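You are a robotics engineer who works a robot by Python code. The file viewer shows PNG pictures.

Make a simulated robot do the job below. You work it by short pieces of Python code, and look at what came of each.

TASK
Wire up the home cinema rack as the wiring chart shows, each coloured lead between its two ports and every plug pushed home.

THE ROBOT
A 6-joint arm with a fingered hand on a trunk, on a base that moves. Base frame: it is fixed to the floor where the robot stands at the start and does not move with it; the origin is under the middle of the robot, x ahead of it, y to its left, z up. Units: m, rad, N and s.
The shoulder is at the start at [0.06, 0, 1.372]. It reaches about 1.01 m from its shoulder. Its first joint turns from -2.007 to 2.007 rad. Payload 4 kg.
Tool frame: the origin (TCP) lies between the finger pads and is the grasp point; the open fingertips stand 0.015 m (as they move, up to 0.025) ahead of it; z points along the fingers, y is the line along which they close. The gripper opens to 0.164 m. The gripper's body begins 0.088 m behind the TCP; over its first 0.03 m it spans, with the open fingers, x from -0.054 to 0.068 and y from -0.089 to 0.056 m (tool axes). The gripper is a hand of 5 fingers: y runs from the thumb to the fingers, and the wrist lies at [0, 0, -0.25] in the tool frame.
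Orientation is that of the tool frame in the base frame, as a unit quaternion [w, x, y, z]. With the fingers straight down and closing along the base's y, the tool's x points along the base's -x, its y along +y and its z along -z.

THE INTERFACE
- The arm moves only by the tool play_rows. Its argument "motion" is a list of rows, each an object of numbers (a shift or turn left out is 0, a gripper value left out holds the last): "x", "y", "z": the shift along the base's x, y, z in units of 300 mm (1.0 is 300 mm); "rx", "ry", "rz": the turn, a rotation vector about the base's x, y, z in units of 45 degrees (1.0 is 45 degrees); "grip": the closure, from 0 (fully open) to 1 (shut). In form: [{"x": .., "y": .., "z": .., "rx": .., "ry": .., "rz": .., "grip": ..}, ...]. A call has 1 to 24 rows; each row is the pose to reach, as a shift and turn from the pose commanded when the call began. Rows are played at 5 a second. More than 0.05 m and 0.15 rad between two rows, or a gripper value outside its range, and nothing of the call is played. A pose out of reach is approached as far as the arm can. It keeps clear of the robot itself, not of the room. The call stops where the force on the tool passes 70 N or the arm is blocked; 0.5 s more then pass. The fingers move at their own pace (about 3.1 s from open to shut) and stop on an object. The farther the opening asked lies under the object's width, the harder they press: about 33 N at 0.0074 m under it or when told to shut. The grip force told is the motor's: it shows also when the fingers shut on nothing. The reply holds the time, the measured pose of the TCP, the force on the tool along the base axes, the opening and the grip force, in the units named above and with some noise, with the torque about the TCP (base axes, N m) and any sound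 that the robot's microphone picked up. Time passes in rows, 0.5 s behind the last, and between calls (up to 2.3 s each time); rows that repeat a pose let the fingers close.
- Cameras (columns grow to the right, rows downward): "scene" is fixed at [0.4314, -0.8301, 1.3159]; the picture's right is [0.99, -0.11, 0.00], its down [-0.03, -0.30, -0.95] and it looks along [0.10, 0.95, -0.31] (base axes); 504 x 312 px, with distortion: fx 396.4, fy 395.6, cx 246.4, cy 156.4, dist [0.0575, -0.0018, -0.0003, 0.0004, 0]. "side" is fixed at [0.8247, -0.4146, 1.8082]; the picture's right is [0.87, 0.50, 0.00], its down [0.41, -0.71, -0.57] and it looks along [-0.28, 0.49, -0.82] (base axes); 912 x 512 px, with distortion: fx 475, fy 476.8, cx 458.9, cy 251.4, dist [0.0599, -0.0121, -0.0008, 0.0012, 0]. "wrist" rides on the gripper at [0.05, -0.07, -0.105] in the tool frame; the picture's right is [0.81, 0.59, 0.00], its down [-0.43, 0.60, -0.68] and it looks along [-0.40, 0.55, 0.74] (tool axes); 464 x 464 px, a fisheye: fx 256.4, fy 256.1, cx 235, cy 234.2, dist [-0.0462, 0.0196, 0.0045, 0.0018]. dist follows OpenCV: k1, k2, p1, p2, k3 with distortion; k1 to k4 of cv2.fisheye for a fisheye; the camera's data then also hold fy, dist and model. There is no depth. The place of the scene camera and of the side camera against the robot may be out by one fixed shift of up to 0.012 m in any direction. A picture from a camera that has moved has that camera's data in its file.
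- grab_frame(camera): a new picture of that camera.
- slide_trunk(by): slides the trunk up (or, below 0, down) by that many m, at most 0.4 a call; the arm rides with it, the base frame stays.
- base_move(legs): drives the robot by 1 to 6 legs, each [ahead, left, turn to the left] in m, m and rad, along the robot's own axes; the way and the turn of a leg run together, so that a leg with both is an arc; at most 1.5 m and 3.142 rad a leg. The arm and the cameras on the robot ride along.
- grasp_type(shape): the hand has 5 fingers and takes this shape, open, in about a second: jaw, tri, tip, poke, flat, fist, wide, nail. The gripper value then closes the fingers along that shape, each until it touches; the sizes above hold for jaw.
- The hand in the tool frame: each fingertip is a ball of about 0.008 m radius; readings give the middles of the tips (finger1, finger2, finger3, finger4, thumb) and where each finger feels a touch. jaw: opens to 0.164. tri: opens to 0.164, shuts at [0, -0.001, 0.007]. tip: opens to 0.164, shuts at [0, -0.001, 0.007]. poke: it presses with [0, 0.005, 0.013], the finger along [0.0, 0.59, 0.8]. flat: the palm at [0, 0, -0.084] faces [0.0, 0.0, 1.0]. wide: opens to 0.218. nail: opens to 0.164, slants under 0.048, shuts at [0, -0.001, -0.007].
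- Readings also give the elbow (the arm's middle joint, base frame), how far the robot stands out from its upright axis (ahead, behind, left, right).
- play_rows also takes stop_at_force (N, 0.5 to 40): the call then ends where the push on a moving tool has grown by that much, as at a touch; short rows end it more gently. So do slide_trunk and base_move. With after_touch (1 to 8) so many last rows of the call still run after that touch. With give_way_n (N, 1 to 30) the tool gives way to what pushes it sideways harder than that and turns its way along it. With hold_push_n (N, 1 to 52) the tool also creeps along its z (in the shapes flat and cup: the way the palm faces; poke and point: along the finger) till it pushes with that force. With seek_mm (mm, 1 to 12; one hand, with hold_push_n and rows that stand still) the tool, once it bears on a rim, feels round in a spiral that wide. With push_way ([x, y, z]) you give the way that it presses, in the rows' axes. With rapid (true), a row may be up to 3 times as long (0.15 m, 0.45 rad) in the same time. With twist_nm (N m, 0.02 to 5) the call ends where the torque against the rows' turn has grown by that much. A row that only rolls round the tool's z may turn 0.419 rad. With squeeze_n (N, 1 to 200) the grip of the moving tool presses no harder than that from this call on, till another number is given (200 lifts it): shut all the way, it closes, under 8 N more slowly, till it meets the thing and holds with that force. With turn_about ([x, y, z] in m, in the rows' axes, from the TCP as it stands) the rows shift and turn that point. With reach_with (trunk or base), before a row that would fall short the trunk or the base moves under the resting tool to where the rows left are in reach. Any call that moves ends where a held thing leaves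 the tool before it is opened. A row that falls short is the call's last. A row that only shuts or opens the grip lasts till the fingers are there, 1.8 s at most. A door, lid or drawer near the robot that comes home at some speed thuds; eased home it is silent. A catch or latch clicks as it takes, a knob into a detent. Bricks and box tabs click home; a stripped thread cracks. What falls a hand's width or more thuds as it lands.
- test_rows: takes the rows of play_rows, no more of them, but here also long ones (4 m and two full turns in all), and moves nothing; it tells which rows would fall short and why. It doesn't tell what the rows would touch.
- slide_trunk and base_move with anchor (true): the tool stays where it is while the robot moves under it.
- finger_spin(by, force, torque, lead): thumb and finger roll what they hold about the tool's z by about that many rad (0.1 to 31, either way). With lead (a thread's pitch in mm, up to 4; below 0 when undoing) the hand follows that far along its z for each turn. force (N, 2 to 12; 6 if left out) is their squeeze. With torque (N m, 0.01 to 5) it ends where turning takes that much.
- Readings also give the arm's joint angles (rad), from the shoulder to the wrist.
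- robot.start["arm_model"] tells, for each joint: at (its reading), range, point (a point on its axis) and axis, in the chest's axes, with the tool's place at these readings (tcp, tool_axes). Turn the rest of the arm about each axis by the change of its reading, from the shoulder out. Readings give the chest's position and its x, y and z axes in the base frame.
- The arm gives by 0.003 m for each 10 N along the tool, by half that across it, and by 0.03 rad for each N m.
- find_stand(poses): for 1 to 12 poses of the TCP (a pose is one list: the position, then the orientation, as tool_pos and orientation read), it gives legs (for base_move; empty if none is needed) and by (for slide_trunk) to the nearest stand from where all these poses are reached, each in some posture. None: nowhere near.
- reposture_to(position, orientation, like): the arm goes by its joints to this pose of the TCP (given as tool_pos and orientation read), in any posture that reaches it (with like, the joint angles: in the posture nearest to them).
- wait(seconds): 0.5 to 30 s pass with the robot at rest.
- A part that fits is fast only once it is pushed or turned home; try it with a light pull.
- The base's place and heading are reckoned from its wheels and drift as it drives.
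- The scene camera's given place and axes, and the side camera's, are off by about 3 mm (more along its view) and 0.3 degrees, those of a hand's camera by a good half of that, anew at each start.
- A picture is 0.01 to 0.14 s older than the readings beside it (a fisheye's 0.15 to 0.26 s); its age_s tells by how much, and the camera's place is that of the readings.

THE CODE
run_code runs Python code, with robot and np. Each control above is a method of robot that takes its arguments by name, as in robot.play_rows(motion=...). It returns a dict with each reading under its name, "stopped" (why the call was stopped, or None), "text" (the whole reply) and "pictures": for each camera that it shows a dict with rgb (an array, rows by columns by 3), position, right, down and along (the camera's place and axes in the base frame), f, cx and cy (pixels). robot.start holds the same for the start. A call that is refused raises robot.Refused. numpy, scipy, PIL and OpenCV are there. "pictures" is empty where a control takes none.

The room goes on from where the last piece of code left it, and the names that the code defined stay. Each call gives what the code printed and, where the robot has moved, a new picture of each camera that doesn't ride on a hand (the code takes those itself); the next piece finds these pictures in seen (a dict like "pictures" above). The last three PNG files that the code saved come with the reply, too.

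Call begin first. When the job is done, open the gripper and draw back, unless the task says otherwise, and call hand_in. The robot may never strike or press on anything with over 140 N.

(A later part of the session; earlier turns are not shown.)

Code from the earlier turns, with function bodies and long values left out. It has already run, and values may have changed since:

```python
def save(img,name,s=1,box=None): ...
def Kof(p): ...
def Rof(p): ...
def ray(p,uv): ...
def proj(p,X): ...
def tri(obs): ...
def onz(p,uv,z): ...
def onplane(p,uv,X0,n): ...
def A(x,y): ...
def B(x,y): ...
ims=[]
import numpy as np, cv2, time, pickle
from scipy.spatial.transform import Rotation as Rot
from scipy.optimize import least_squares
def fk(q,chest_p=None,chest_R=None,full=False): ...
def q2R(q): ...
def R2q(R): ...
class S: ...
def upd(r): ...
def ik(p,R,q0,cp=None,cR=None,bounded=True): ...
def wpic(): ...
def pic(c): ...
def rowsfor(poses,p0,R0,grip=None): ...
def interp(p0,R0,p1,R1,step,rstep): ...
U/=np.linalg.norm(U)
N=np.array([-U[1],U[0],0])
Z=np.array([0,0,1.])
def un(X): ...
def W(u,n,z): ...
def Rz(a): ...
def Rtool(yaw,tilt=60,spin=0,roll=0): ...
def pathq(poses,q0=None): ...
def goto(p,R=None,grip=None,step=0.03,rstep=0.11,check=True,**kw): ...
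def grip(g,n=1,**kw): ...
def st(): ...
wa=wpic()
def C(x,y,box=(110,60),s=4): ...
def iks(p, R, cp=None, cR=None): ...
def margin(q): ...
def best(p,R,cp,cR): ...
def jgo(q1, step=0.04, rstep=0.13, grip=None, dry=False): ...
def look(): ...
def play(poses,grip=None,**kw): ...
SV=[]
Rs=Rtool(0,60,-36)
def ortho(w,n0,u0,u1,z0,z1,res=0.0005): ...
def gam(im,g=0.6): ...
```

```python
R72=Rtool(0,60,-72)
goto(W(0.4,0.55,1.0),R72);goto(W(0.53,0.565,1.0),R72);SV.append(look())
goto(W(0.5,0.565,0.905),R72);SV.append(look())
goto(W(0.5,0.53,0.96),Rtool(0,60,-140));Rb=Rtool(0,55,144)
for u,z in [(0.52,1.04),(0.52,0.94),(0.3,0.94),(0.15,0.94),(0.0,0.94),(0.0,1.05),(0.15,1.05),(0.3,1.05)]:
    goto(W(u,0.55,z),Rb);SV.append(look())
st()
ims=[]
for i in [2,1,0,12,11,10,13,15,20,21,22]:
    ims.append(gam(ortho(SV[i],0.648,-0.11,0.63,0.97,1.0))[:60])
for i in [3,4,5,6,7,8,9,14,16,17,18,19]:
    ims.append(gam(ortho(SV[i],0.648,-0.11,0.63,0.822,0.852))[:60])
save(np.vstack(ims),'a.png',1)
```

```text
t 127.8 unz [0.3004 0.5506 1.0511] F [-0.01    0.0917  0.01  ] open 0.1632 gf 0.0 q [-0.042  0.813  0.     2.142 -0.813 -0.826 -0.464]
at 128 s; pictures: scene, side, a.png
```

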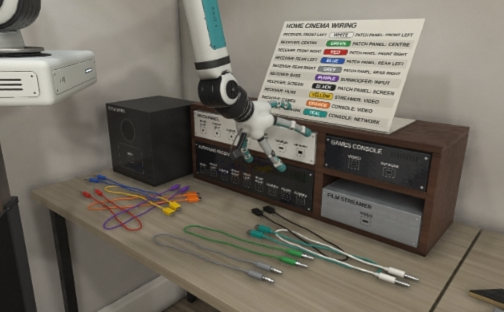

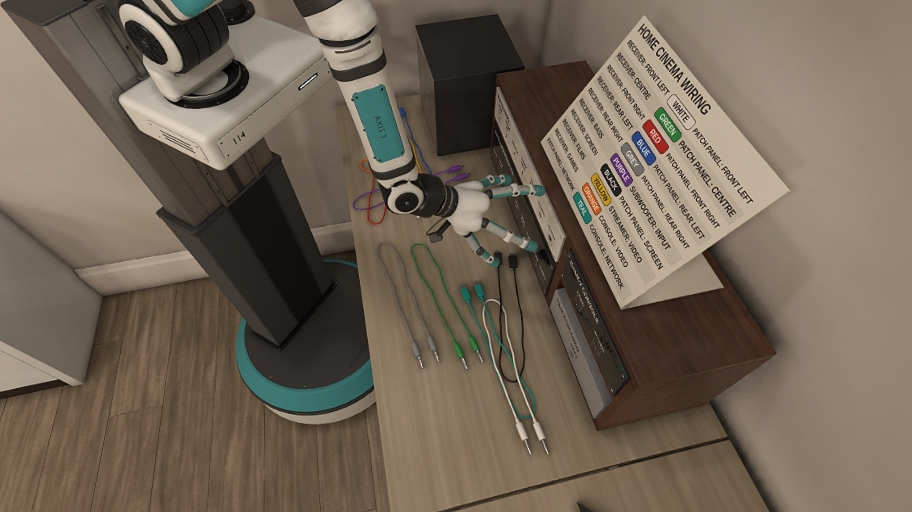

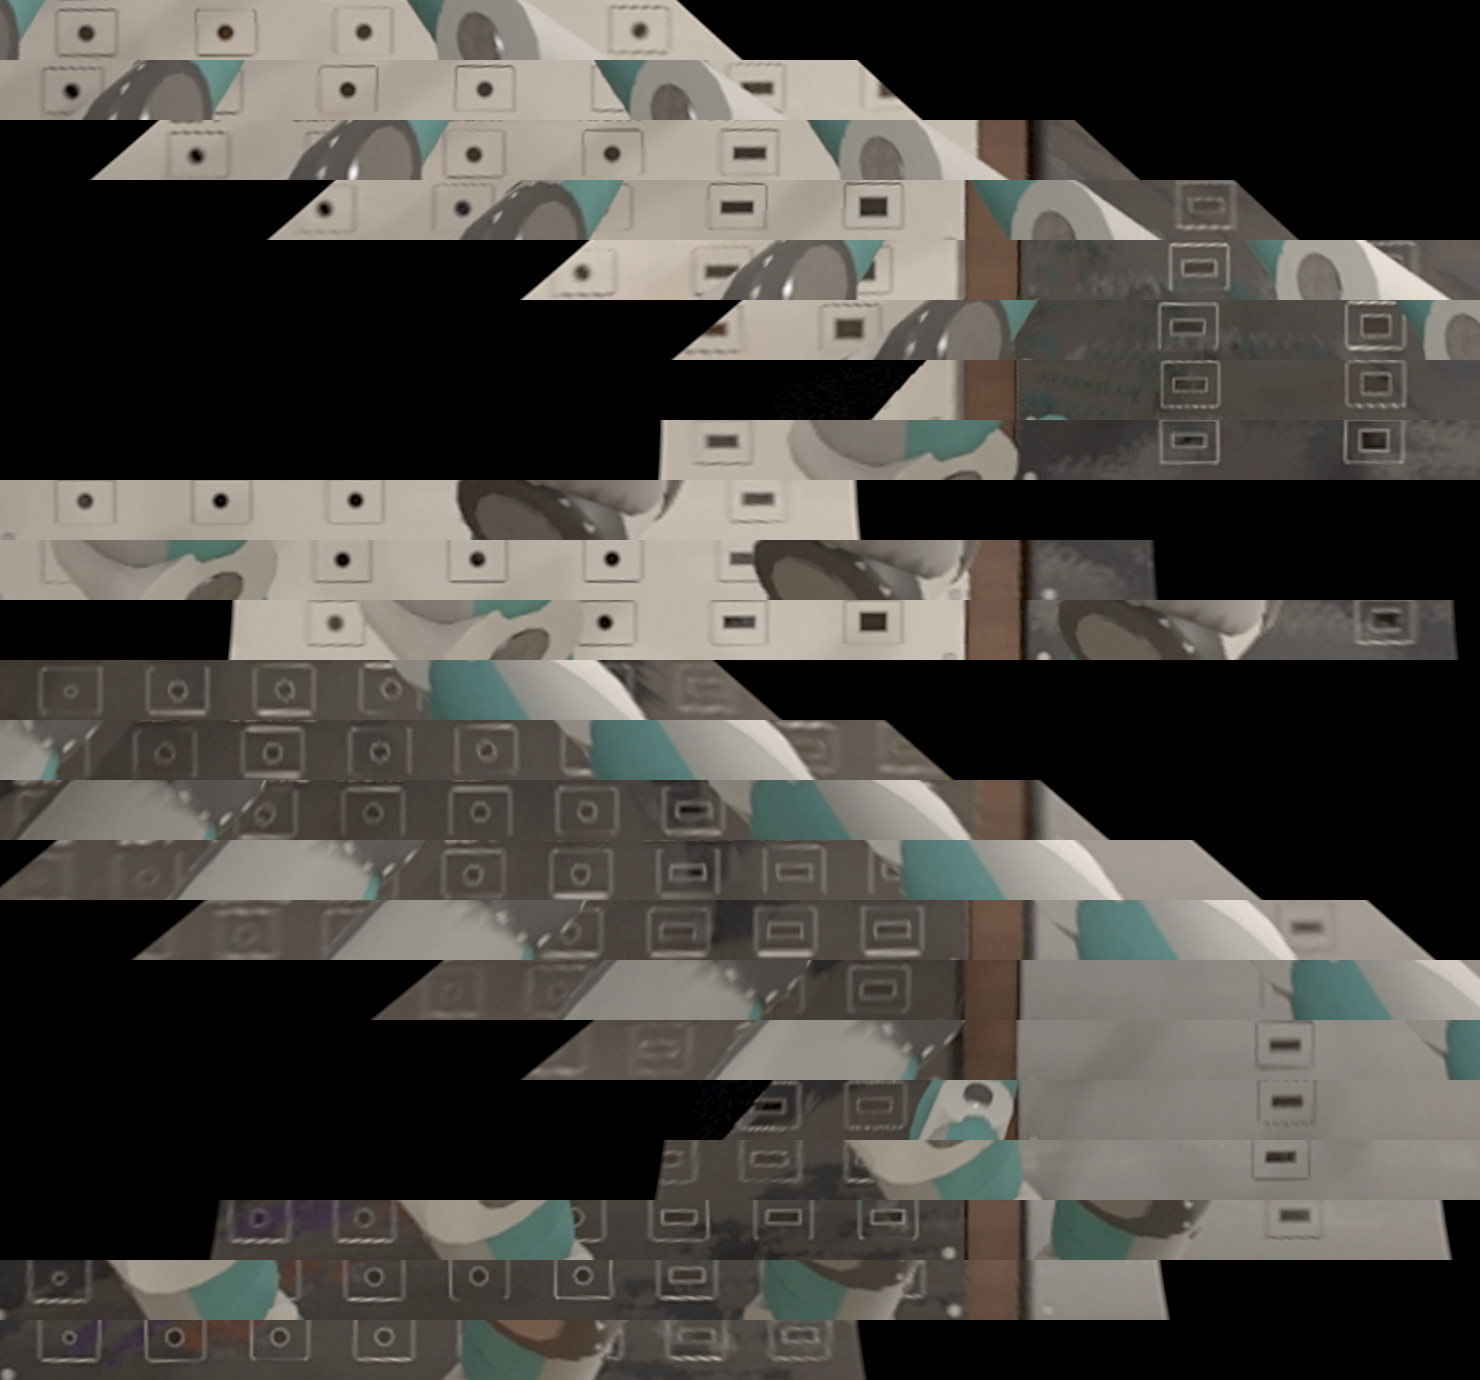

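```python
order=[2,1,0,12,11,10,13,15,20,21,22,3,4,5,6,7,8,9,14,16,17,18,19]
obsr=[
{'P_RL':(86,33),'P_FL':(225.5,33),'P_C':(363.5,32),'P_RR':(639,30)},
{'P_RL':(71,91),'P_C':(347.5,89.5),'P_FR':(484.5,89)},
{'P_FL':(196,155.5),'P_FR':(474,154),'P_RR':(612,153.5),'P_SCR':(749.5,153)},
{'P_C':(325,209),'P_FR':(462,208.5),'P_SCR':(737,207),'P_NET':(873.5,206.5),'C_VID':(1206,205)},
{'P_RR':(582,272),'C_VID':(1199,267.5)},
{'P_NET':(849,328.5),'C_VID':(1187.5,326.5),'C_NET':(1376,326)},
{'C_VID':(1189.5,384),'C_NET':(1376,383.5)},
{'P_SCR':(722,441),'C_VID':(1188.5,440.5),'C_NET':(1374,440)},
{'P_RL':(85,501),'P_FL':(220.5,500.5),'P_C':(355.5,500),'P_SCR':(758,499)},
{'P_C':(342.5,559.5),'P_FR':(477.5,559),'P_RR':(612,558.5)},
{'P_C':(335,623),'P_RR':(605,622.5),'P_SCR':(739,622),'P_NET':(873.5,622)},
{'R_BASS':(70.5,691),'R_FL':(177.5,690.5),'R_C':(284.5,690),'R_FR':(391,689)},
{'R_FL':(165,752),'R_C':(272.5,752),'R_FR':(380,751),'R_RL':(486.5,750.5)},
{'R_FR':(373,812.5),'R_RL':(480.5,812),'R_RR':(587,811),'R_SCR':(693.5,810)},
{'R_RL':(473,874),'R_RR':(580.5,873.5),'R_SCR':(687.5,873),'R_FILM':(794.5,872.5)},
{'R_SCR':(678,931.5),'R_FILM':(785,931),'R_GAME':(892,930),'S_VID':(1306,927)},
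{'R_GAME':(878,989.5)},
{'S_VID':(1284.5,1044.5)},
{'R_FILM':(770,1106),'R_GAME':(875,1105.5),'S_VID':(1287,1101.5)},
{'R_FILM':(769,1159.5),'S_VID':(1280.5,1157)},
{'R_C':(259,1218),'R_FR':(364,1218),'R_SCR':(679,1217),'R_FILM':(783,1217),'R_GAME':(887.5,1217),'S_VID':(1294.5,1215.5)},
{'R_BASS':(59,1278),'R_FR':(374,1276),'R_RL':(478.5,1276),'R_RR':(582.5,1275.5),'R_SCR':(687,1275)},
{'R_BASS':(69,1337.5),'R_FL':(174.5,1337),'R_C':(279.5,1336.5),'R_FR':(384,1336),'R_FILM':(799,1335)}]
OB=[]
for k,(i,o) in enumerate(zip(order,obsr)):
    ztop=1.0 if k<11 else 0.852
    for nm,(x,y) in o.items():
        OB.append((i,nm,proj(SV[i],W(-0.11+x*0.0005,0.648,ztop-(y-60*k)*0.0005))))
names=sorted({o[1] for o in OB})
def corr(w,dr,dt,ep=np.zeros(3),er=np.zeros(3)):
    Rc=Rof(w);R2=Rot.from_rotvec(er).as_matrix()@Rc@Rot.from_rotvec(dr).as_matrix()
    o=dict(w);o['position']=w['position']+Rc@dt+ep;o['right'],o['down'],o['along']=R2.T;return o
X0={nm:tri([(SV[i],uv) for i,n_,uv in OB if n_==nm])[0] for nm in names}
def f(x):
    dr,dt=x[:3],x[3:6];Xs=x[6:6+3*len(names)].reshape(-1,3);E=x[6+3*len(names):].reshape(-1,6)
    cams=[corr(SV[i],dr,dt,E[i,:3],E[i,3:]) for i in range(len(SV))]
    res=[(proj(cams[i],Xs[names.index(nm)])-uv)/0.4 for i,nm,uv in OB]
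    return np.r_[np.concatenate(res),dr/0.004,dt/0.002,E[:,:3].ravel()/0.0006,E[:,3:].ravel()/0.001]
s=least_squares(f,np.r_[np.zeros(6),np.concatenate([X0[n_] for n_ in names]),np.zeros(6*len(SV))],x_scale=0.001)
print(s.x[:6],np.sqrt(np.mean(s.fun[:2*len(OB)]**2))*0.4)
PORT={nm:s.x[6+3*k:9+3*k] for k,nm in enumerate(names)}
for nm in names: print(nm,un(PORT[nm]),un(X0[nm]))
E=s.x[6+3*len(names):].reshape(-1,6);print(np.round(E*1000,1).std(0))
DR,DT=s.x[:3].copy(),s.x[3:6].copy()
```

```text
[ 0.0014 -0.0003  0.0014 -0.0003  0.0008  0.0005] 0.10404786455975719
C_NET [0.5753 0.642  0.9919] [0.5762 0.6451 0.9905]
C_VID [0.4852 0.6417 0.992 ] [0.4852 0.6428 0.992 ]
P_C [0.0659 0.6397 0.9924] [0.0657 0.6403 0.992 ]
P_FL [0.0012 0.6396 0.9922] [0.0014 0.6402 0.9915]
P_FR [0.1307 0.6399 0.9924] [0.1302 0.6409 0.9922]
P_NET [0.3252 0.6407 0.9923] [0.325  0.6414 0.9922]
P_RL [-0.0642  0.6398  0.992 ] [-0.0647  0.641   0.9914]
P_RR [0.1956 0.6399 0.9925] [0.1959 0.64   0.9924]
P_SCR [0.2603 0.6403 0.9924] [0.2605 0.6407 0.9916]
R_BASS [-0.0728  0.6407  0.8461] [-0.073   0.6411  0.8458]
R_C [0.0287 0.6405 0.8465] [0.0285 0.6411 0.8463]
R_FILM [0.2821 0.6415 0.8462] [0.2825 0.6416 0.846 ]
R_FL [-0.022   0.6406  0.8464] [-0.0222  0.6411  0.8465]
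R_FR [0.0795 0.6407 0.8465] [0.0793 0.6412 0.8464]
R_GAME [0.3327 0.6413 0.8465] [0.333  0.6417 0.8466]
R_RL [0.1302 0.641  0.8463] [0.1301 0.6418 0.8457]
R_RR [0.1808 0.641  0.8465] [0.181  0.6412 0.8464]
R_SCR [0.2315 0.6411 0.8466] [0.2318 0.6415 0.8462]
S_VID [0.5302 0.642  0.8469] [0.5306 0.6424 0.8468]
[0.3176 0.5116 0.385  0.3169 0.2062 0.2599]
at 128 s; pictures: none, as the robot has not moved
```

```python
def wpic():
    w=corr(robot.grab_frame(camera='wrist')['pictures']['wrist'],DR,DT);w['tp']=S.p.copy();w['tR']=S.R.copy();return w
SPIN=-72
def rho(g): return 0.008+0.082*(1-g)
def pinch_t(g,spin=SPIN): return Rz(np.radians(-spin))@np.array([0,0.809*rho(g),0.0065])
def ptool(X,R,g): return X-R@pinch_t(g)
goto(W(0.33,0.48,1.0),Rtool(0,55,216));goto(W(0.36,0.45,0.97),Rtool(-20,50,-72),grip=0.76);st()
R=Rtool(-70,45,-72)
goto(ptool(W(0.6,0.33,0.9),R,0.76),R);st()
for tilt in [35,45,55,62]:
    R=Rtool(-70,tilt,-72)
    goto(ptool(W(0.6,0.33,0.828),R,0.76),R)
    r=goto(S.p-Z*0.03,R,step=0.0015,stop_at_force=2,check=False)
    ft=np.array(r['fingertips'])@S.R.T+S.p
    print(tilt,un(S.p+S.R@pinch_t(0.76)),ft[:,2],r['force'])
    if tilt==45: print(r['text'])
    goto(S.p+Z*0.015)
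```

```text
t 133.9 unz [0.3596 0.4478 0.9695] F [-0.3511 -0.0819 -0.4   ] open 0.0404 gf 0.1 q [ 0.096  0.977  0.     2.208 -0.487 -0.915  1.859]
t 136.5 unz [0.6106 0.335  0.9212] F [ 1.1623 -0.9534 -0.1   ] open 0.0396 gf 0.1 q [ 0.3    1.138  0.     1.784  0.222 -0.571  1.817]
STOPPED: stopped in row 15: the force on the tool changed by as much as was asked; the commanded pose now lies on the row's line, as far along as the tool got
35 [0.5974 0.3296 0.8088] [0.8379 0.8282 0.8095 0.8096 0.8262] [-0.1, 0.4, 0.4]
STOPPED: stopped in row 15: the force on the tool changed by as much as was asked; the commanded pose now lies on the row's line, as far along as the tool got
45 [0.5999 0.3315 0.8093] [0.8448 0.8327 0.8099 0.8099 0.8308] [0.7, 0.1, 0.8]
time: 146.1
tool_pos: [0.6623, -0.2157, 0.8297]
orientation: [0.031, 0.855, -0.353, 0.38]
force: [0.7, 0.1, 0.8]
moment: [0.03, -0.01, 0.01]
opening: 0.0394
grip_force: 0.0
shape: jaw
fingertips: [[0.0258, -0.0093, 0.0059], [0.0169, 0.0218, 0.0051], [-0.0164, 0.0225, 0.0056], [-0.0262, -0.0092, 0.0059], [0.0003, -0.028, 0.0072]]
touch: [-, -, [-0.0225, 0.0247, 0.0117], [-0.0326, -0.006, 0.0116], -]
joint angles: [0.297, 1.386, 0.0, 1.578, 0.211, -0.613, 1.833]
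elbow: [0.3986, -0.1028, 1.4]
joints allow a turn about the tool's z of: [1.047, -4.712]
trunk travel left (down, up): [-0.9, 0.09]
robot x, y, heading: [-0.0012, -0.0021, -0.003]
stands out: [0.7, 0.308, 0.308, 0.308]
chest position: [0.0035, -0.0002, 1.3715]
chest axes: [[1.0, 0.0, -0.0018], [0.0, 1.0, -0.0002], [0.0018, 0.0002, 1.0]]
stopped in row 15: the force on the tool changed by as much as was asked; the commanded pose now lies on the row's line, as far along as the tool got
STOPPED: stopped in row 13: the force on the tool changed by as much as was asked; the commanded pose now lies on the row's line, as far along as the tool got
55 [0.5994 0.3308 0.8114] [0.8526 0.8382 0.8112 0.8111 0.8368] [0.6, 0.0, 0.9]
STOPPED: stopped in row 12: the force on the tool changed by as much as was asked; the commanded pose now lies on the row's line, as far along as the tool got
62 [0.6004 0.3275 0.8146] [0.8588 0.8433 0.815  0.815  0.8419] [-0.4, -0.1, 0.3]
at 156 s; pictures: scene, side
```

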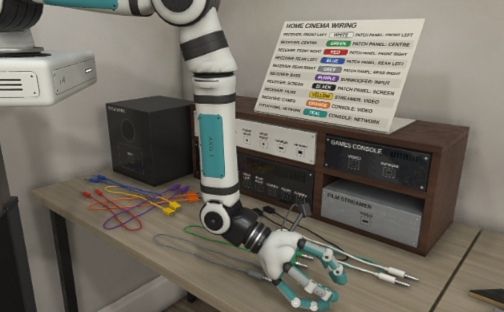

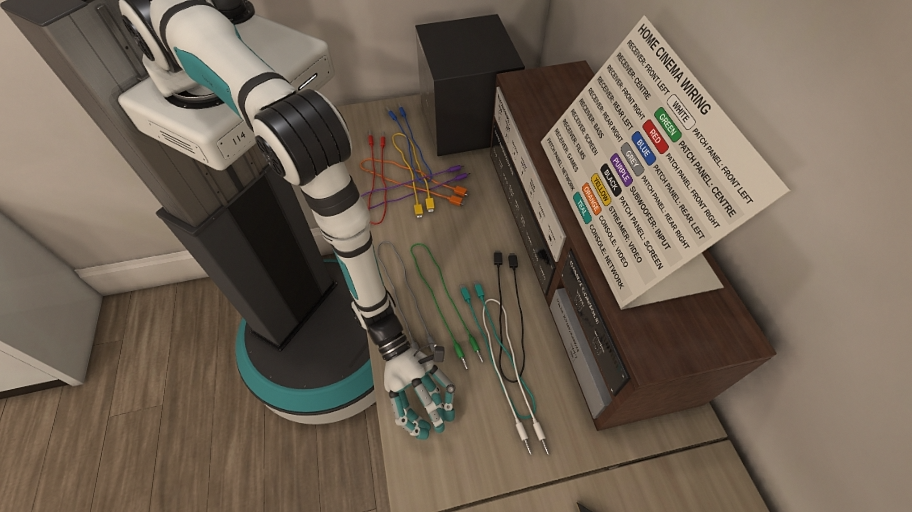

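```python
TZ=0.801
def fdir(yaw): return Rz(np.radians(yaw))@N
def yawof(v): return float(np.degrees(np.arctan2(-(v@U),v@N)))
def topview(w,c,yaw,z,hw=0.05,hl=0.06,res=0.00025,grid=0.01,g=0.7):
    f=fdir(yaw);rt=np.cross(f,Z)
    a=np.arange(-hw,hw,res);b=np.arange(hl,-hl,-res);aa,bb=np.meshgrid(a,b)
    X=np.array([c[0],c[1],z])+aa[...,None]*rt+bb[...,None]*f
    uv=proj(w,X.reshape(-1,3)).reshape(aa.shape+(2,)).astype(np.float32)
    im=gam(cv2.remap(w['rgb'],uv[...,0],uv[...,1],cv2.INTER_CUBIC),g)
    if grid:
        for t in np.arange(-0.3,0.3001,grid):
            for s in np.arange(-0.3,0.3001,grid):
                x=int(round((t+hw)/res));y=int(round((hl-s)/res))
                if 0<=x<im.shape[1] and 0<=y<im.shape[0]: cv2.circle(im,(x,y),2 if abs(t)<1e-6 or abs(s)<1e-6 else 1,(0,255,255),-1)
    return im
wa2=corr(wa,DR,DT)
tip=onz(wa2,C(272,211),0.808);rear=onz(wa2,C(648,217),0.808);yaw=yawof(tip-rear);print(un(tip),un(rear),yaw,np.linalg.norm(tip-rear))
R=Rtool(yaw,50,-72)
goto(S.p+Z*0.05)
goto(ptool(rear+fdir(yaw)*0.0+Z*0.03,R,0.6),R,grip=0.55);w=look();st()
save(np.hstack([topview(wa2,rear,yaw,0.808,hl=0.07),topview(w,rear,yaw,0.808,hl=0.07)]),'a.png');save(gam(w['rgb'],0.7),'b.png',1.5)
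```

```text
[0.4761 0.3282 0.808 ] [0.4141 0.3184 0.808 ] -81.00938945260815 0.0626919959023389
t 158.9 unz [0.4307 0.3215 0.8667] F [-0.2508 -0.1212 -0.02  ] open 0.0734 gf 0.0 q [-0.075  1.29   0.     2.032  0.656 -1.018  2.023]
at 159 s; pictures: scene, side, a.png, b.png
```

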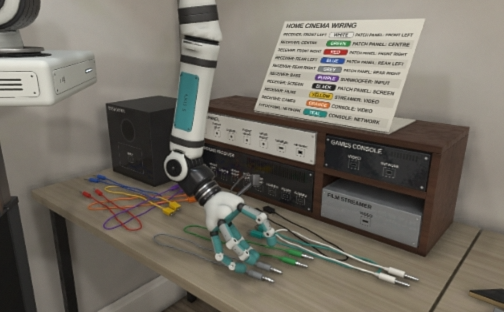

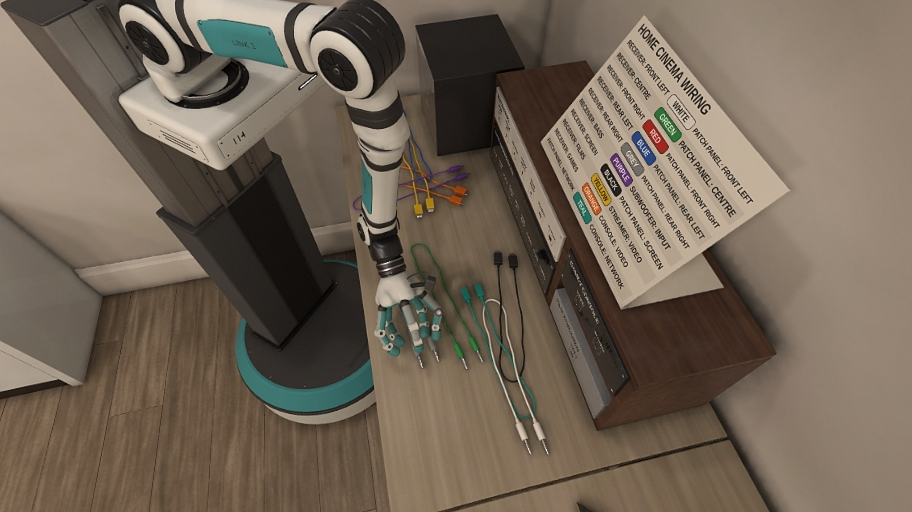

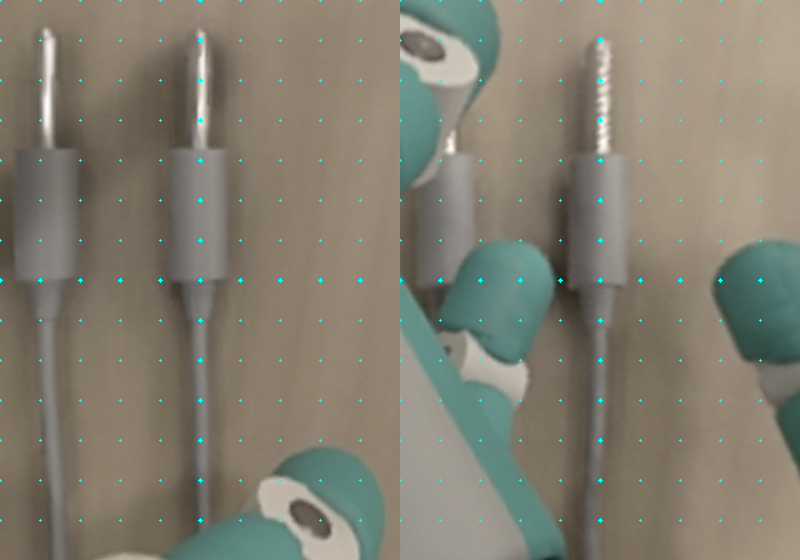

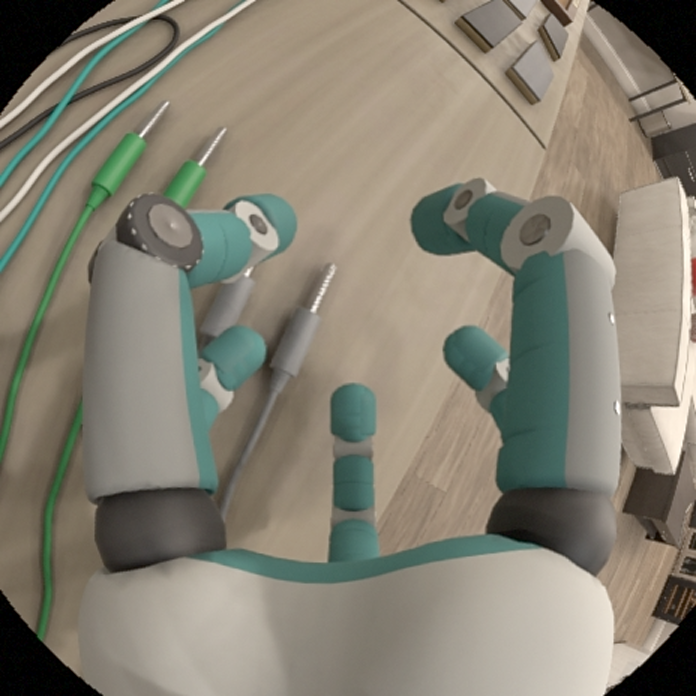

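```python
def tips():
    ft=np.array(S.r['fingertips'])@Rz(np.radians(SPIN)).T
    print(' tipsH',np.round(ft*1000,1).tolist(),'open',S.r['opening'],'gf',S.r['grip_force'],'F',S.r['force']);
    if 'touch' in S.r: print(' touch',S.r['touch'])
f=fdir(yaw);G=rear+f*0.006;G[2]=TZ+0.0095
goto(ptool(G+Z*0.02,R,0.71),R,grip=0.71)
r=goto(ptool(G-Z*0.003,R,0.71),R,step=0.002,stop_at_force=2,check=False)
print(un(S.p+S.R@pinch_t(.71)),un(G));tips()
w0=look()
p0=S.p.copy()
rows=[]
for g in [0.74,0.77,0.79]:
    rows+=rowsfor([(p0-R@(pinch_t(g)-pinch_t(0.71)),S.R)],p0,S.R,g)
upd(robot.play_rows(motion=rows));tips();print(un(S.p+S.R@pinch_t(.79)))
ws=[w0,look()]
for g in [0.83,0.88]:
    grip(g,2);tips();ws.append(look())
save(np.hstack([gam(x['rgb'][100:330,130:340]) for x in ws]),'a.png',2)
```

```text
STOPPED: stopped in row 13: the force on the tool changed by as much as was asked; the commanded pose now lies on the row's line, as far along as the tool got
[0.4196 0.3196 0.8108] [0.4201 0.3194 0.8105]
 tipsH [[-0.3, -31.7, 5.9], [29.6, -9.3, 6.0], [19.0, 24.9, 6.5], [-18.9, 25.4, 5.8], [-30.3, -9.9, 7.1]] open 0.0471 gf 0.0 F [0.3, -0.5, -0.2]
 tipsH [[-0.0, -15.1, 2.2], [14.2, -4.8, 2.0], [8.7, 12.6, 1.7], [-9.3, 11.5, 2.0], [-18.4, -5.8, 3.3]] open 0.0328 gf 0.1 F [-0.7, 0.5, 1.3]
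 touch [None, None, [-0.0125, 0.0081, 0.0098], [-0.0126, 0.0004, 0.0114], None]
[0.4196 0.3206 0.8089]
 tipsH [[-0.1, -19.0, 5.4], [17.6, -5.5, 6.2], [13.7, 16.3, 6.9], [-13.6, 16.3, 7.8], [-20.0, -6.6, 5.9]] open 0.027 gf 0.0 F [0.1, -0.2, 0.5]
 tipsH [[-0.4, -8.4, -0.1], [8.3, -2.8, 1.0], [12.3, 8.5, 2.7], [-12.0, 8.3, 3.1], [-9.1, -3.0, 1.7]] open 0.0222 gf 15.1 F [-1.0, 0.4, 0.5]
 touch [None, None, [-0.0028, 0.0106, 0.0033], [-0.0079, -0.0059, 0.0022], None]
at 169 s; pictures: scene, side, a.png
```

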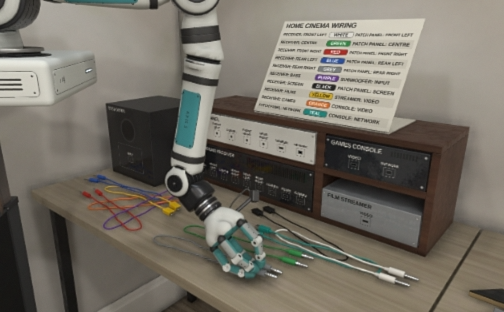

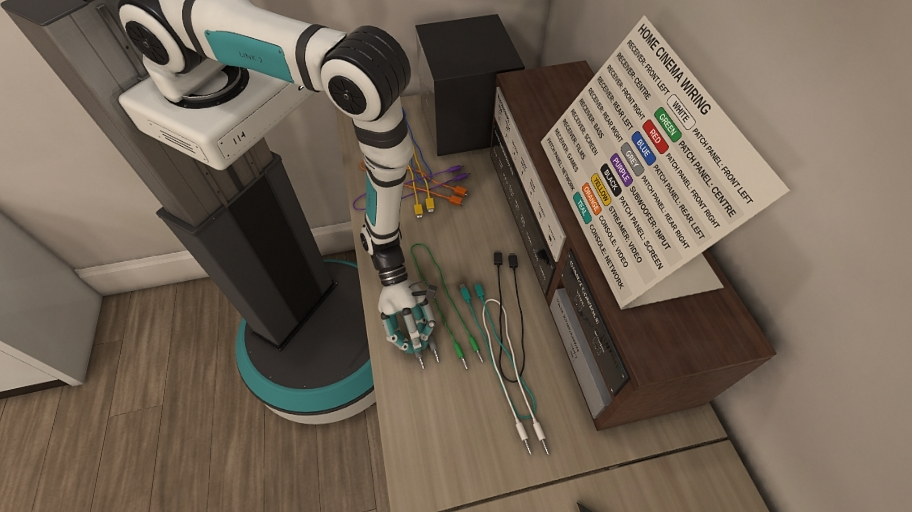

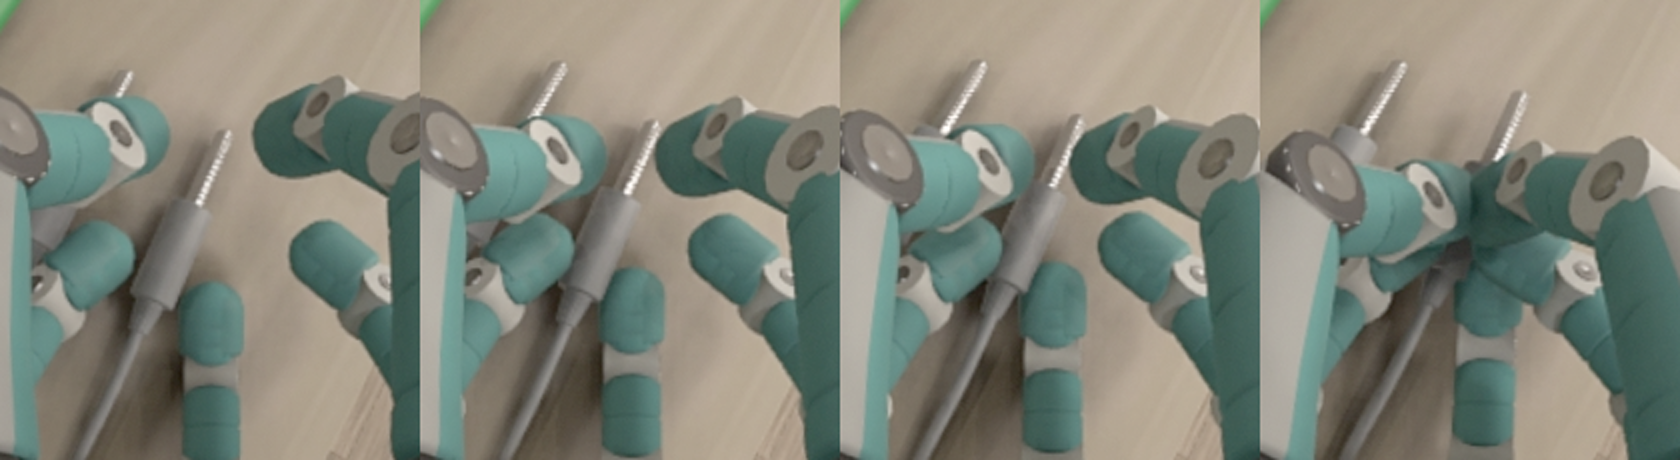

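```python
w=look();tips()
def mark(w,Xs,box=(130,100,340,330),s=3,g=0.6,col=(255,0,0)):
    im=cv2.resize(gam(w['rgb'],g)[box[1]:box[3],box[0]:box[2]],None,fx=s,fy=s,interpolation=cv2.INTER_CUBIC)
    for X in Xs:
        u=(proj(w,X)-box[:2]+.5)*s-.5;cv2.circle(im,(int(round(u[0])),int(round(u[1]))),2,col,-1)
    return im
a=mark(w,np.array(S.r['fingertips'])@S.R.T+S.p)
goto(S.p+Z*0.03,step=0.008);w=look();tips();st()
b=mark(w,np.array(S.r['fingertips'])@S.R.T+S.p)
s_=pic('scene');uv=proj(s_,S.p).astype(int)
c=cv2.resize(s_['rgb'][uv[1]-50:uv[1]+36,uv[0]-45:uv[0]+40],(680,690),interpolation=cv2.INTER_CUBIC)
save(np.hstack([a,b,c]),'a.png',0.8)
```

```text
tipsH [[0.3, -18.1, 5.9], [17.7, -3.8, 6.5], [13.6, 16.8, 7.6], [-13.1, 16.7, 8.1], [-17.1, -5.3, 7.0]] open 0.0197 gf 0.1 F [0.1, 0.4, 0.1]
 touch [None, None, [-0.0153, 0.0118, 0.009], [-0.0193, -0.0006, 0.0085], None]
 tipsH [[0.3, -18.1, 5.9], [17.7, -3.8, 6.5], [11.6, 14.2, 6.5], [-12.7, 14.2, 7.5], [-17.1, -5.3, 7.0]] open 0.0197 gf 0.0 F [-0.8, -0.1, -0.3]
 touch [None, None, [-0.012, 0.0111, 0.0079], [-0.0167, -0.0013, 0.0091], None]
t 172.0 unz [0.4286 0.3205 0.8582] F [-0.0109  0.1199 -0.23  ] open 0.0197 gf 0.0 q [-0.075  1.311  0.     2.014  0.651 -1.012  2.032]
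at 172 s; pictures: scene, side, a.png
```

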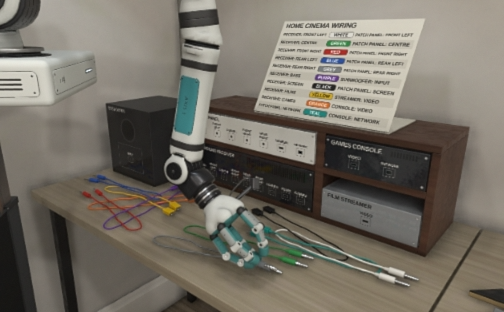

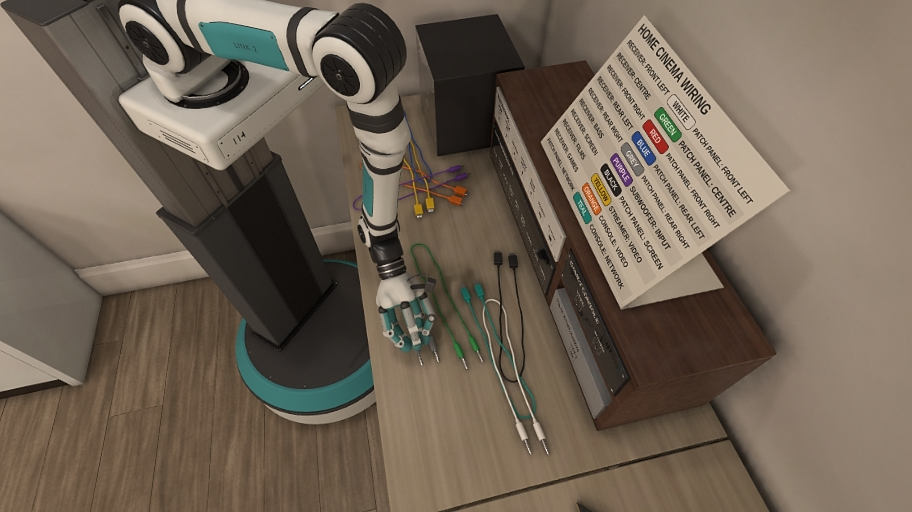

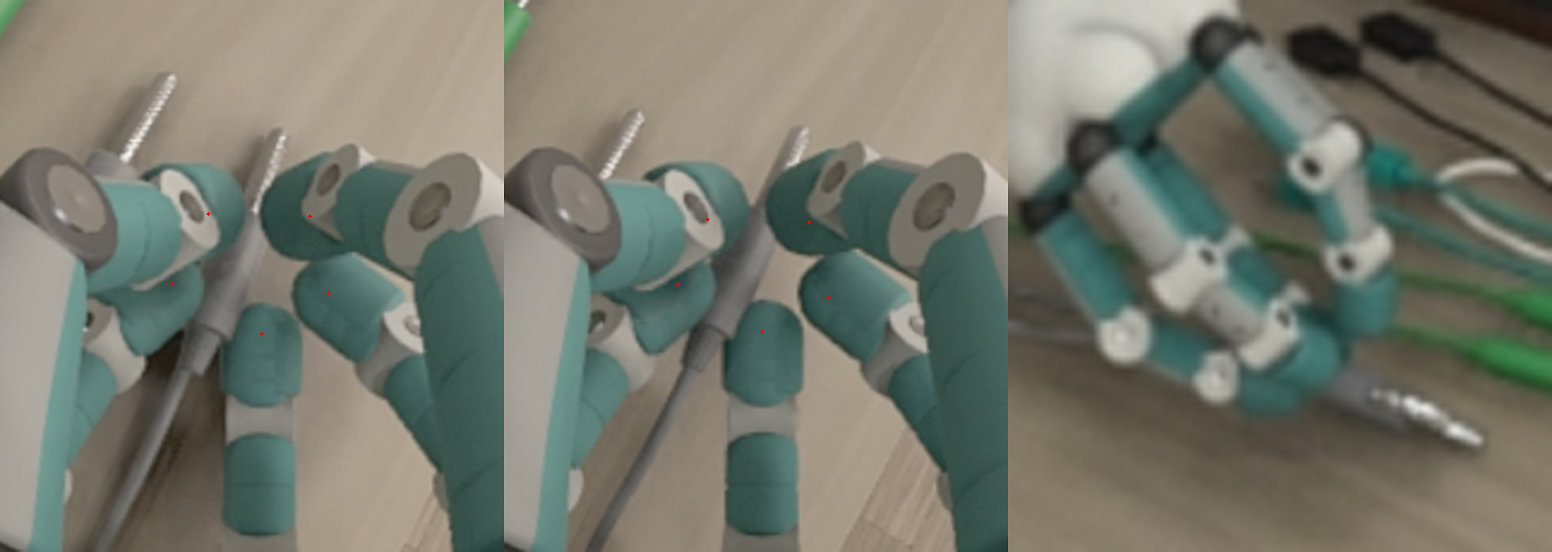

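```python
def tips():
    Q=Rz(np.radians(SPIN));ft=np.array(S.r['fingertips'])@Q.T
    t=S.r.get('touch')
    print(' t',S.r['time'],'tips',np.round(ft*1000).astype(int).tolist(),'op',S.r['opening'],'gf',S.r['grip_force'],'touch',None if t is None else [None if x is None else np.round(Q@x*1000).astype(int).tolist() for x in t])
for i in range(4): upd(robot.wait(seconds=0.5));tips()
ws=[]
for g in [0.92,0.96,1.0]:
    grip(g,2);print(g);tips()
    for i in range(3): upd(robot.wait(seconds=0.6));tips()
    ws.append(wpic())
save(np.hstack([gam(x['rgb'][100:330,130:340]) for x in ws]),'a.png',2)
```

```text
t 172.5 tips [[0, -18, 6], [18, -4, 6], [10, 14, 6], [-13, 14, 8], [-17, -5, 7]] op 0.0201 gf 0.1 touch [None, None, [6, 15, 8], [-6, 15, 8], None]
 t 173.1 tips [[0, -18, 6], [18, -4, 6], [12, 15, 6], [-13, 14, 8], [-17, -5, 7]] op 0.02 gf 0.1 touch [None, None, [7, 15, 7], [-6, 16, 8], None]
 t 173.6 tips [[0, -18, 6], [18, -4, 6], [11, 14, 8], [-11, 14, 7], [-17, -5, 7]] op 0.02 gf 0.2 touch [None, None, [6, 15, 8], [-6, 16, 8], None]
 t 174.1 tips [[0, -18, 6], [18, -4, 6], [12, 15, 6], [-11, 15, 7], [-17, -5, 7]] op 0.0195 gf 0.1 touch [None, None, [7, 16, 8], [-6, 17, 8], None]
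0.92
 t 175.4 tips [[0, -8, 3], [7, -2, 1], [11, 8, 6], [-10, 8, 6], [-8, -3, 3]] op 0.0163 gf 16.0 touch [None, None, [9, 6, 5], [-8, 6, 5], None]
 t 176.1 tips [[0, -9, 3], [7, -2, 1], [12, 8, 5], [-10, 8, 6], [-9, -3, 4]] op 0.0157 gf 12.8 touch [None, None, [9, 6, 6], [-8, 6, 5], None]
 t 176.8 tips [[-1, -10, 3], [7, -3, 2], [12, 8, 5], [-10, 8, 6], [-10, -3, 4]] op 0.0153 gf 11.0 touch [None, None, [8, 8, 5], [-8, 6, 6], None]
 t 177.3 tips [[-1, -14, 6], [13, -5, 6], [13, 13, 8], [-12, 13, 7], [-15, -4, 6]] op 0.0138 gf 0.1 touch [None, None, [7, 12, 9], [-6, 13, 9], None]
0.96
 t 180.6 tips [[1, -11, 5], [4, -1, 1], [12, 8, 7], [-11, 8, 6], [-8, -2, 4]] op 0.0096 gf 1.9 touch None
 t 181.2 tips [[1, -11, 5], [3, 0, 1], [12, 8, 7], [-10, 8, 6], [-8, -2, 4]] op 0.01 gf 15.6 touch None
 t 181.8 tips [[1, -11, 5], [3, 0, 1], [12, 8, 7], [-10, 8, 6], [-8, -2, 4]] op 0.01 gf 14.6 touch None
 t 182.4 tips [[1, -11, 5], [3, 0, 1], [12, 8, 7], [-10, 9, 6], [-8, -2, 4]] op 0.01 gf 15.4 touch None
1.0
 t 183.7 tips [[1, -8, 8], [5, 1, 6], [5, 9, 6], [-5, 8, 5], [-5, -1, 6]] op 0.0 gf 32.7 touch None
 t 184.3 tips [[1, -8, 8], [5, 1, 6], [5, 9, 6], [-5, 8, 5], [-5, -1, 6]] op 0.0 gf 33.2 touch None
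 t 184.9 tips [[1, -8, 8], [5, 1, 6], [5, 9, 6], [-5, 8, 5], [-5, -1, 6]] op 0.0 gf 33.0 touch None
 t 185.5 tips [[1, -8, 8], [5, 1, 6], [5, 9, 6], [-5, 8, 5], [-5, -1, 6]] op 0.0 gf 33.0 touch None
at 186 s; pictures: scene, side, a.png
```

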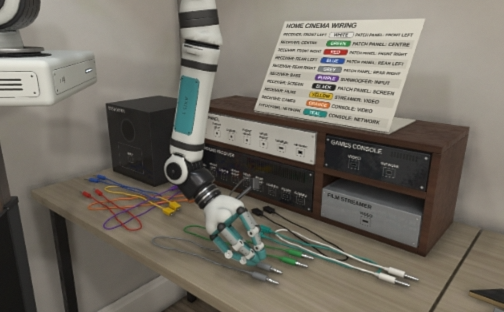

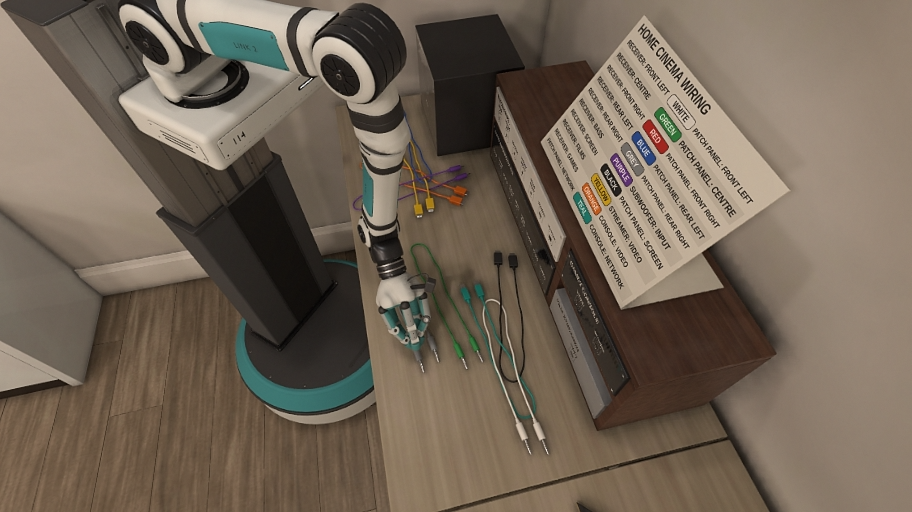

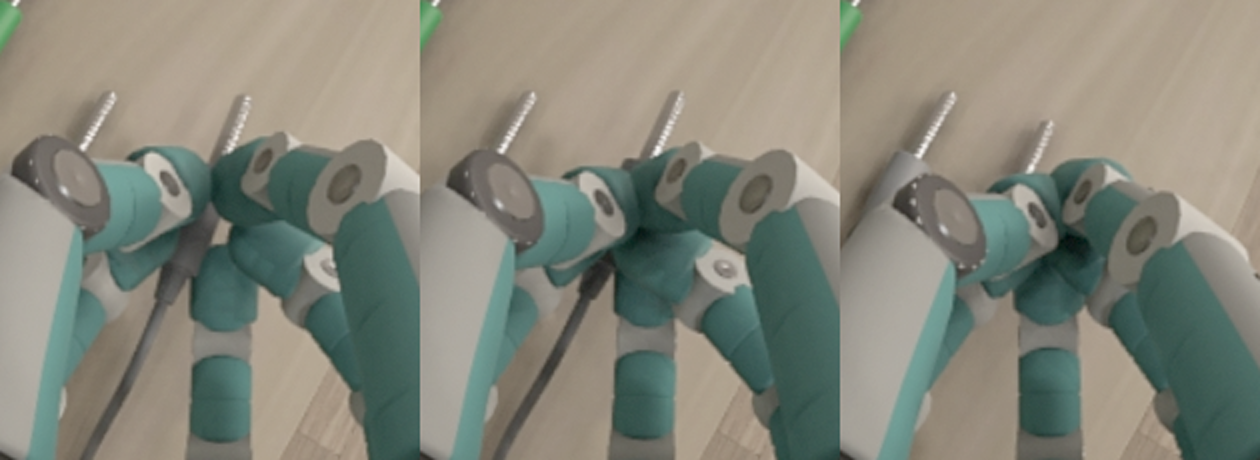

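```python
goto(S.p+Z*0.04,grip=0.76);grip(0.76,3)
def tipsf():
    Q=Rz(np.radians(SPIN));return np.array(S.r['fingertips'])@Q.T*1000
for tilt in [45,20]:
    R=Rtool(-75,tilt,-72)
    goto(ptool(W(0.6,0.33,0.87),R,0.76),R)
    goto(ptool(W(0.6,0.33,0.82),R,0.76),R)
    r=goto(S.p-Z*0.02,R,step=0.0015,stop_at_force=1.5,check=False)
    for k in range(5):
        upd(robot.wait(seconds=0.6));print(tilt,k,np.round(S.p[2],4),S.r['mean force'],np.round(tipsf()[[1,2,3]],1).tolist(),S.r['grip_force'])
        if S.r['mean force'][2]>14: break
        upd(robot.play_rows(motion=[{'z':-0.002/0.3}]))
    goto(S.p+Z*0.03)
```

```text
STOPPED: stopped in row 10: the force on the tool changed by as much as was asked; the commanded pose now lies on the row's line, as far along as the tool got
45 0 0.8298 [-0.04, 0.22, 1.9] [[26.3, -8.3, 6.7], [16.0, 21.4, 7.1], [-17.0, 22.3, 6.4]] 0.1
45 1 0.8295 [0.08, 0.76, 5.06] [[26.3, -8.3, 6.7], [16.4, 22.3, 5.9], [-16.2, 22.5, 5.5]] 0.0
45 2 0.8295 [-1.07, 1.59, 9.34] [[26.3, -8.3, 6.7], [16.4, 21.9, 5.3], [-16.2, 21.4, 6.4]] 0.0
45 3 0.8291 [-2.09, 1.91, 13.94] [[26.3, -8.3, 6.7], [16.6, 20.5, 6.0], [-16.2, 21.4, 6.4]] 0.0
45 4 0.8293 [-1.77, 1.37, 16.51] [[26.3, -8.3, 6.7], [16.0, 22.9, 5.8], [-16.2, 21.5, 5.6]] 0.0
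time: 201.5
tool_pos: [0.6666, -0.2201, 0.8765]
orientation: [0.027, 0.886, -0.409, 0.217]
force: [0.1, 0.4, 0.6]
moment: [0.01, 0.02, 0.0]
opening: 0.0391
grip_force: 0.0
shape: jaw
fingertips: [[0.0253, -0.0082, 0.0073], [0.016, 0.0225, 0.0067], [-0.017, 0.0226, 0.0068], [-0.027, -0.0093, 0.0073], [-0.0003, -0.0271, 0.0067]]
joint angles: [0.311, 1.208, 0.0, 1.529, 1.328, -0.105, 0.777]
elbow: [0.3859, -0.107, 1.4597]
out of reach, approached as far as the arm can: row 4 (row 4: the arm can't take that pose from this posture; short by 0.007 m and 0.087 rad)
joints allow a turn about the tool's z of: [2.269, -3.84]
trunk travel left (down, up): [-0.9, 0.09]
robot x, y, heading: [-0.0012, -0.0021, -0.003]
stands out: [0.733, 0.308, 0.308, 0.308]
chest position: [0.0023, 0.0002, 1.3706]
chest axes: [[1.0, 0.0, -0.002], [0.0, 1.0, -0.0001], [0.002, 0.0001, 1.0]]
Traceback (most recent call last):
  File "code23", line 7, in <module>
    goto(ptool(W(0.6,0.33,0.87),R,0.76),R)
    ~~~~^^^^^^^^^^^^^^^^^^^^^^^^^^^^^^^^^^
  File "code12", line 10, in play
    print(r['text']);raise RuntimeError('fell short')
                     ^^^^^^^^^^^^^^^^^^^^^^^^^^^^^^^^
RuntimeError: fell short
at 201 s; pictures: scene, side
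```

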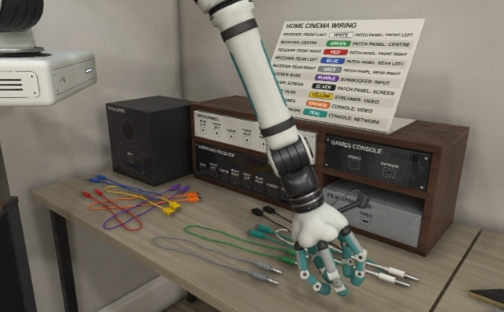

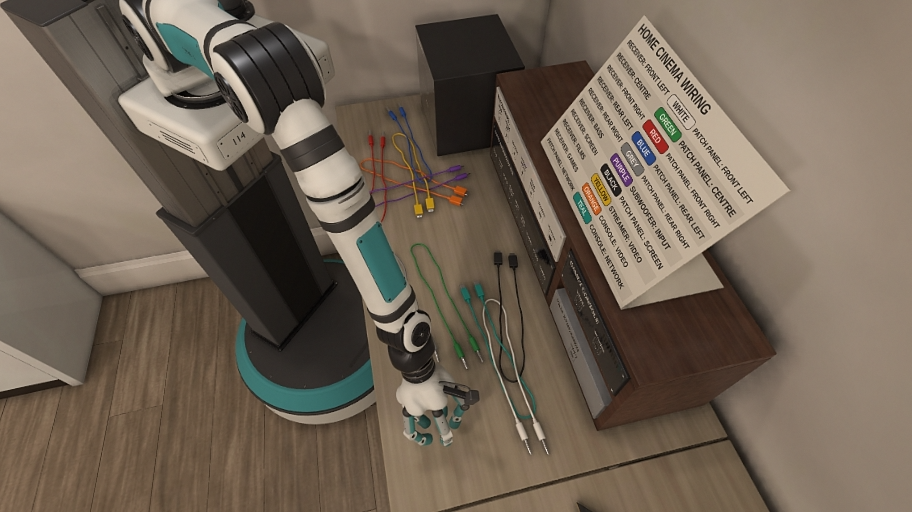

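```python
def solve(p,R,branch=1):
    s=iks(p,R)
    if not s: raise RuntimeError('no ik')
    q,e=ik(p,R,s[branch],bounded=False)
    return q
upd(S.r)
R=Rtool(-80,48,-72)
q1=solve(ptool(W(0.43,0.32,0.86),R,0.55),R);print(S.q,q1)
print(np.array([un(p) for p,_ in jgo(q1,dry=True)])[::3])
jgo(q1,grip=0.5);w=look();st()
save(topview(w,rear,yaw,0.808,hl=0.085),'a.png')
```

```text
[ 0.311  1.208  0.     1.529  1.328 -0.105  0.777] [-0.0153  1.1921  0.      2.0665  0.6011 -0.9335  1.9747]
[[0.6155 0.3334 0.8765]
 [0.5286 0.2996 0.8625]
 [0.4492 0.3234 0.8913]]
t 204.3 unz [0.4494 0.3202 0.8907] F [-0.0501  0.0196  0.01  ] open 0.0813 gf 0.0 q [-0.007  1.192  0.     2.073  0.59  -0.935  1.986]
at 204 s; pictures: scene, side, a.png
```

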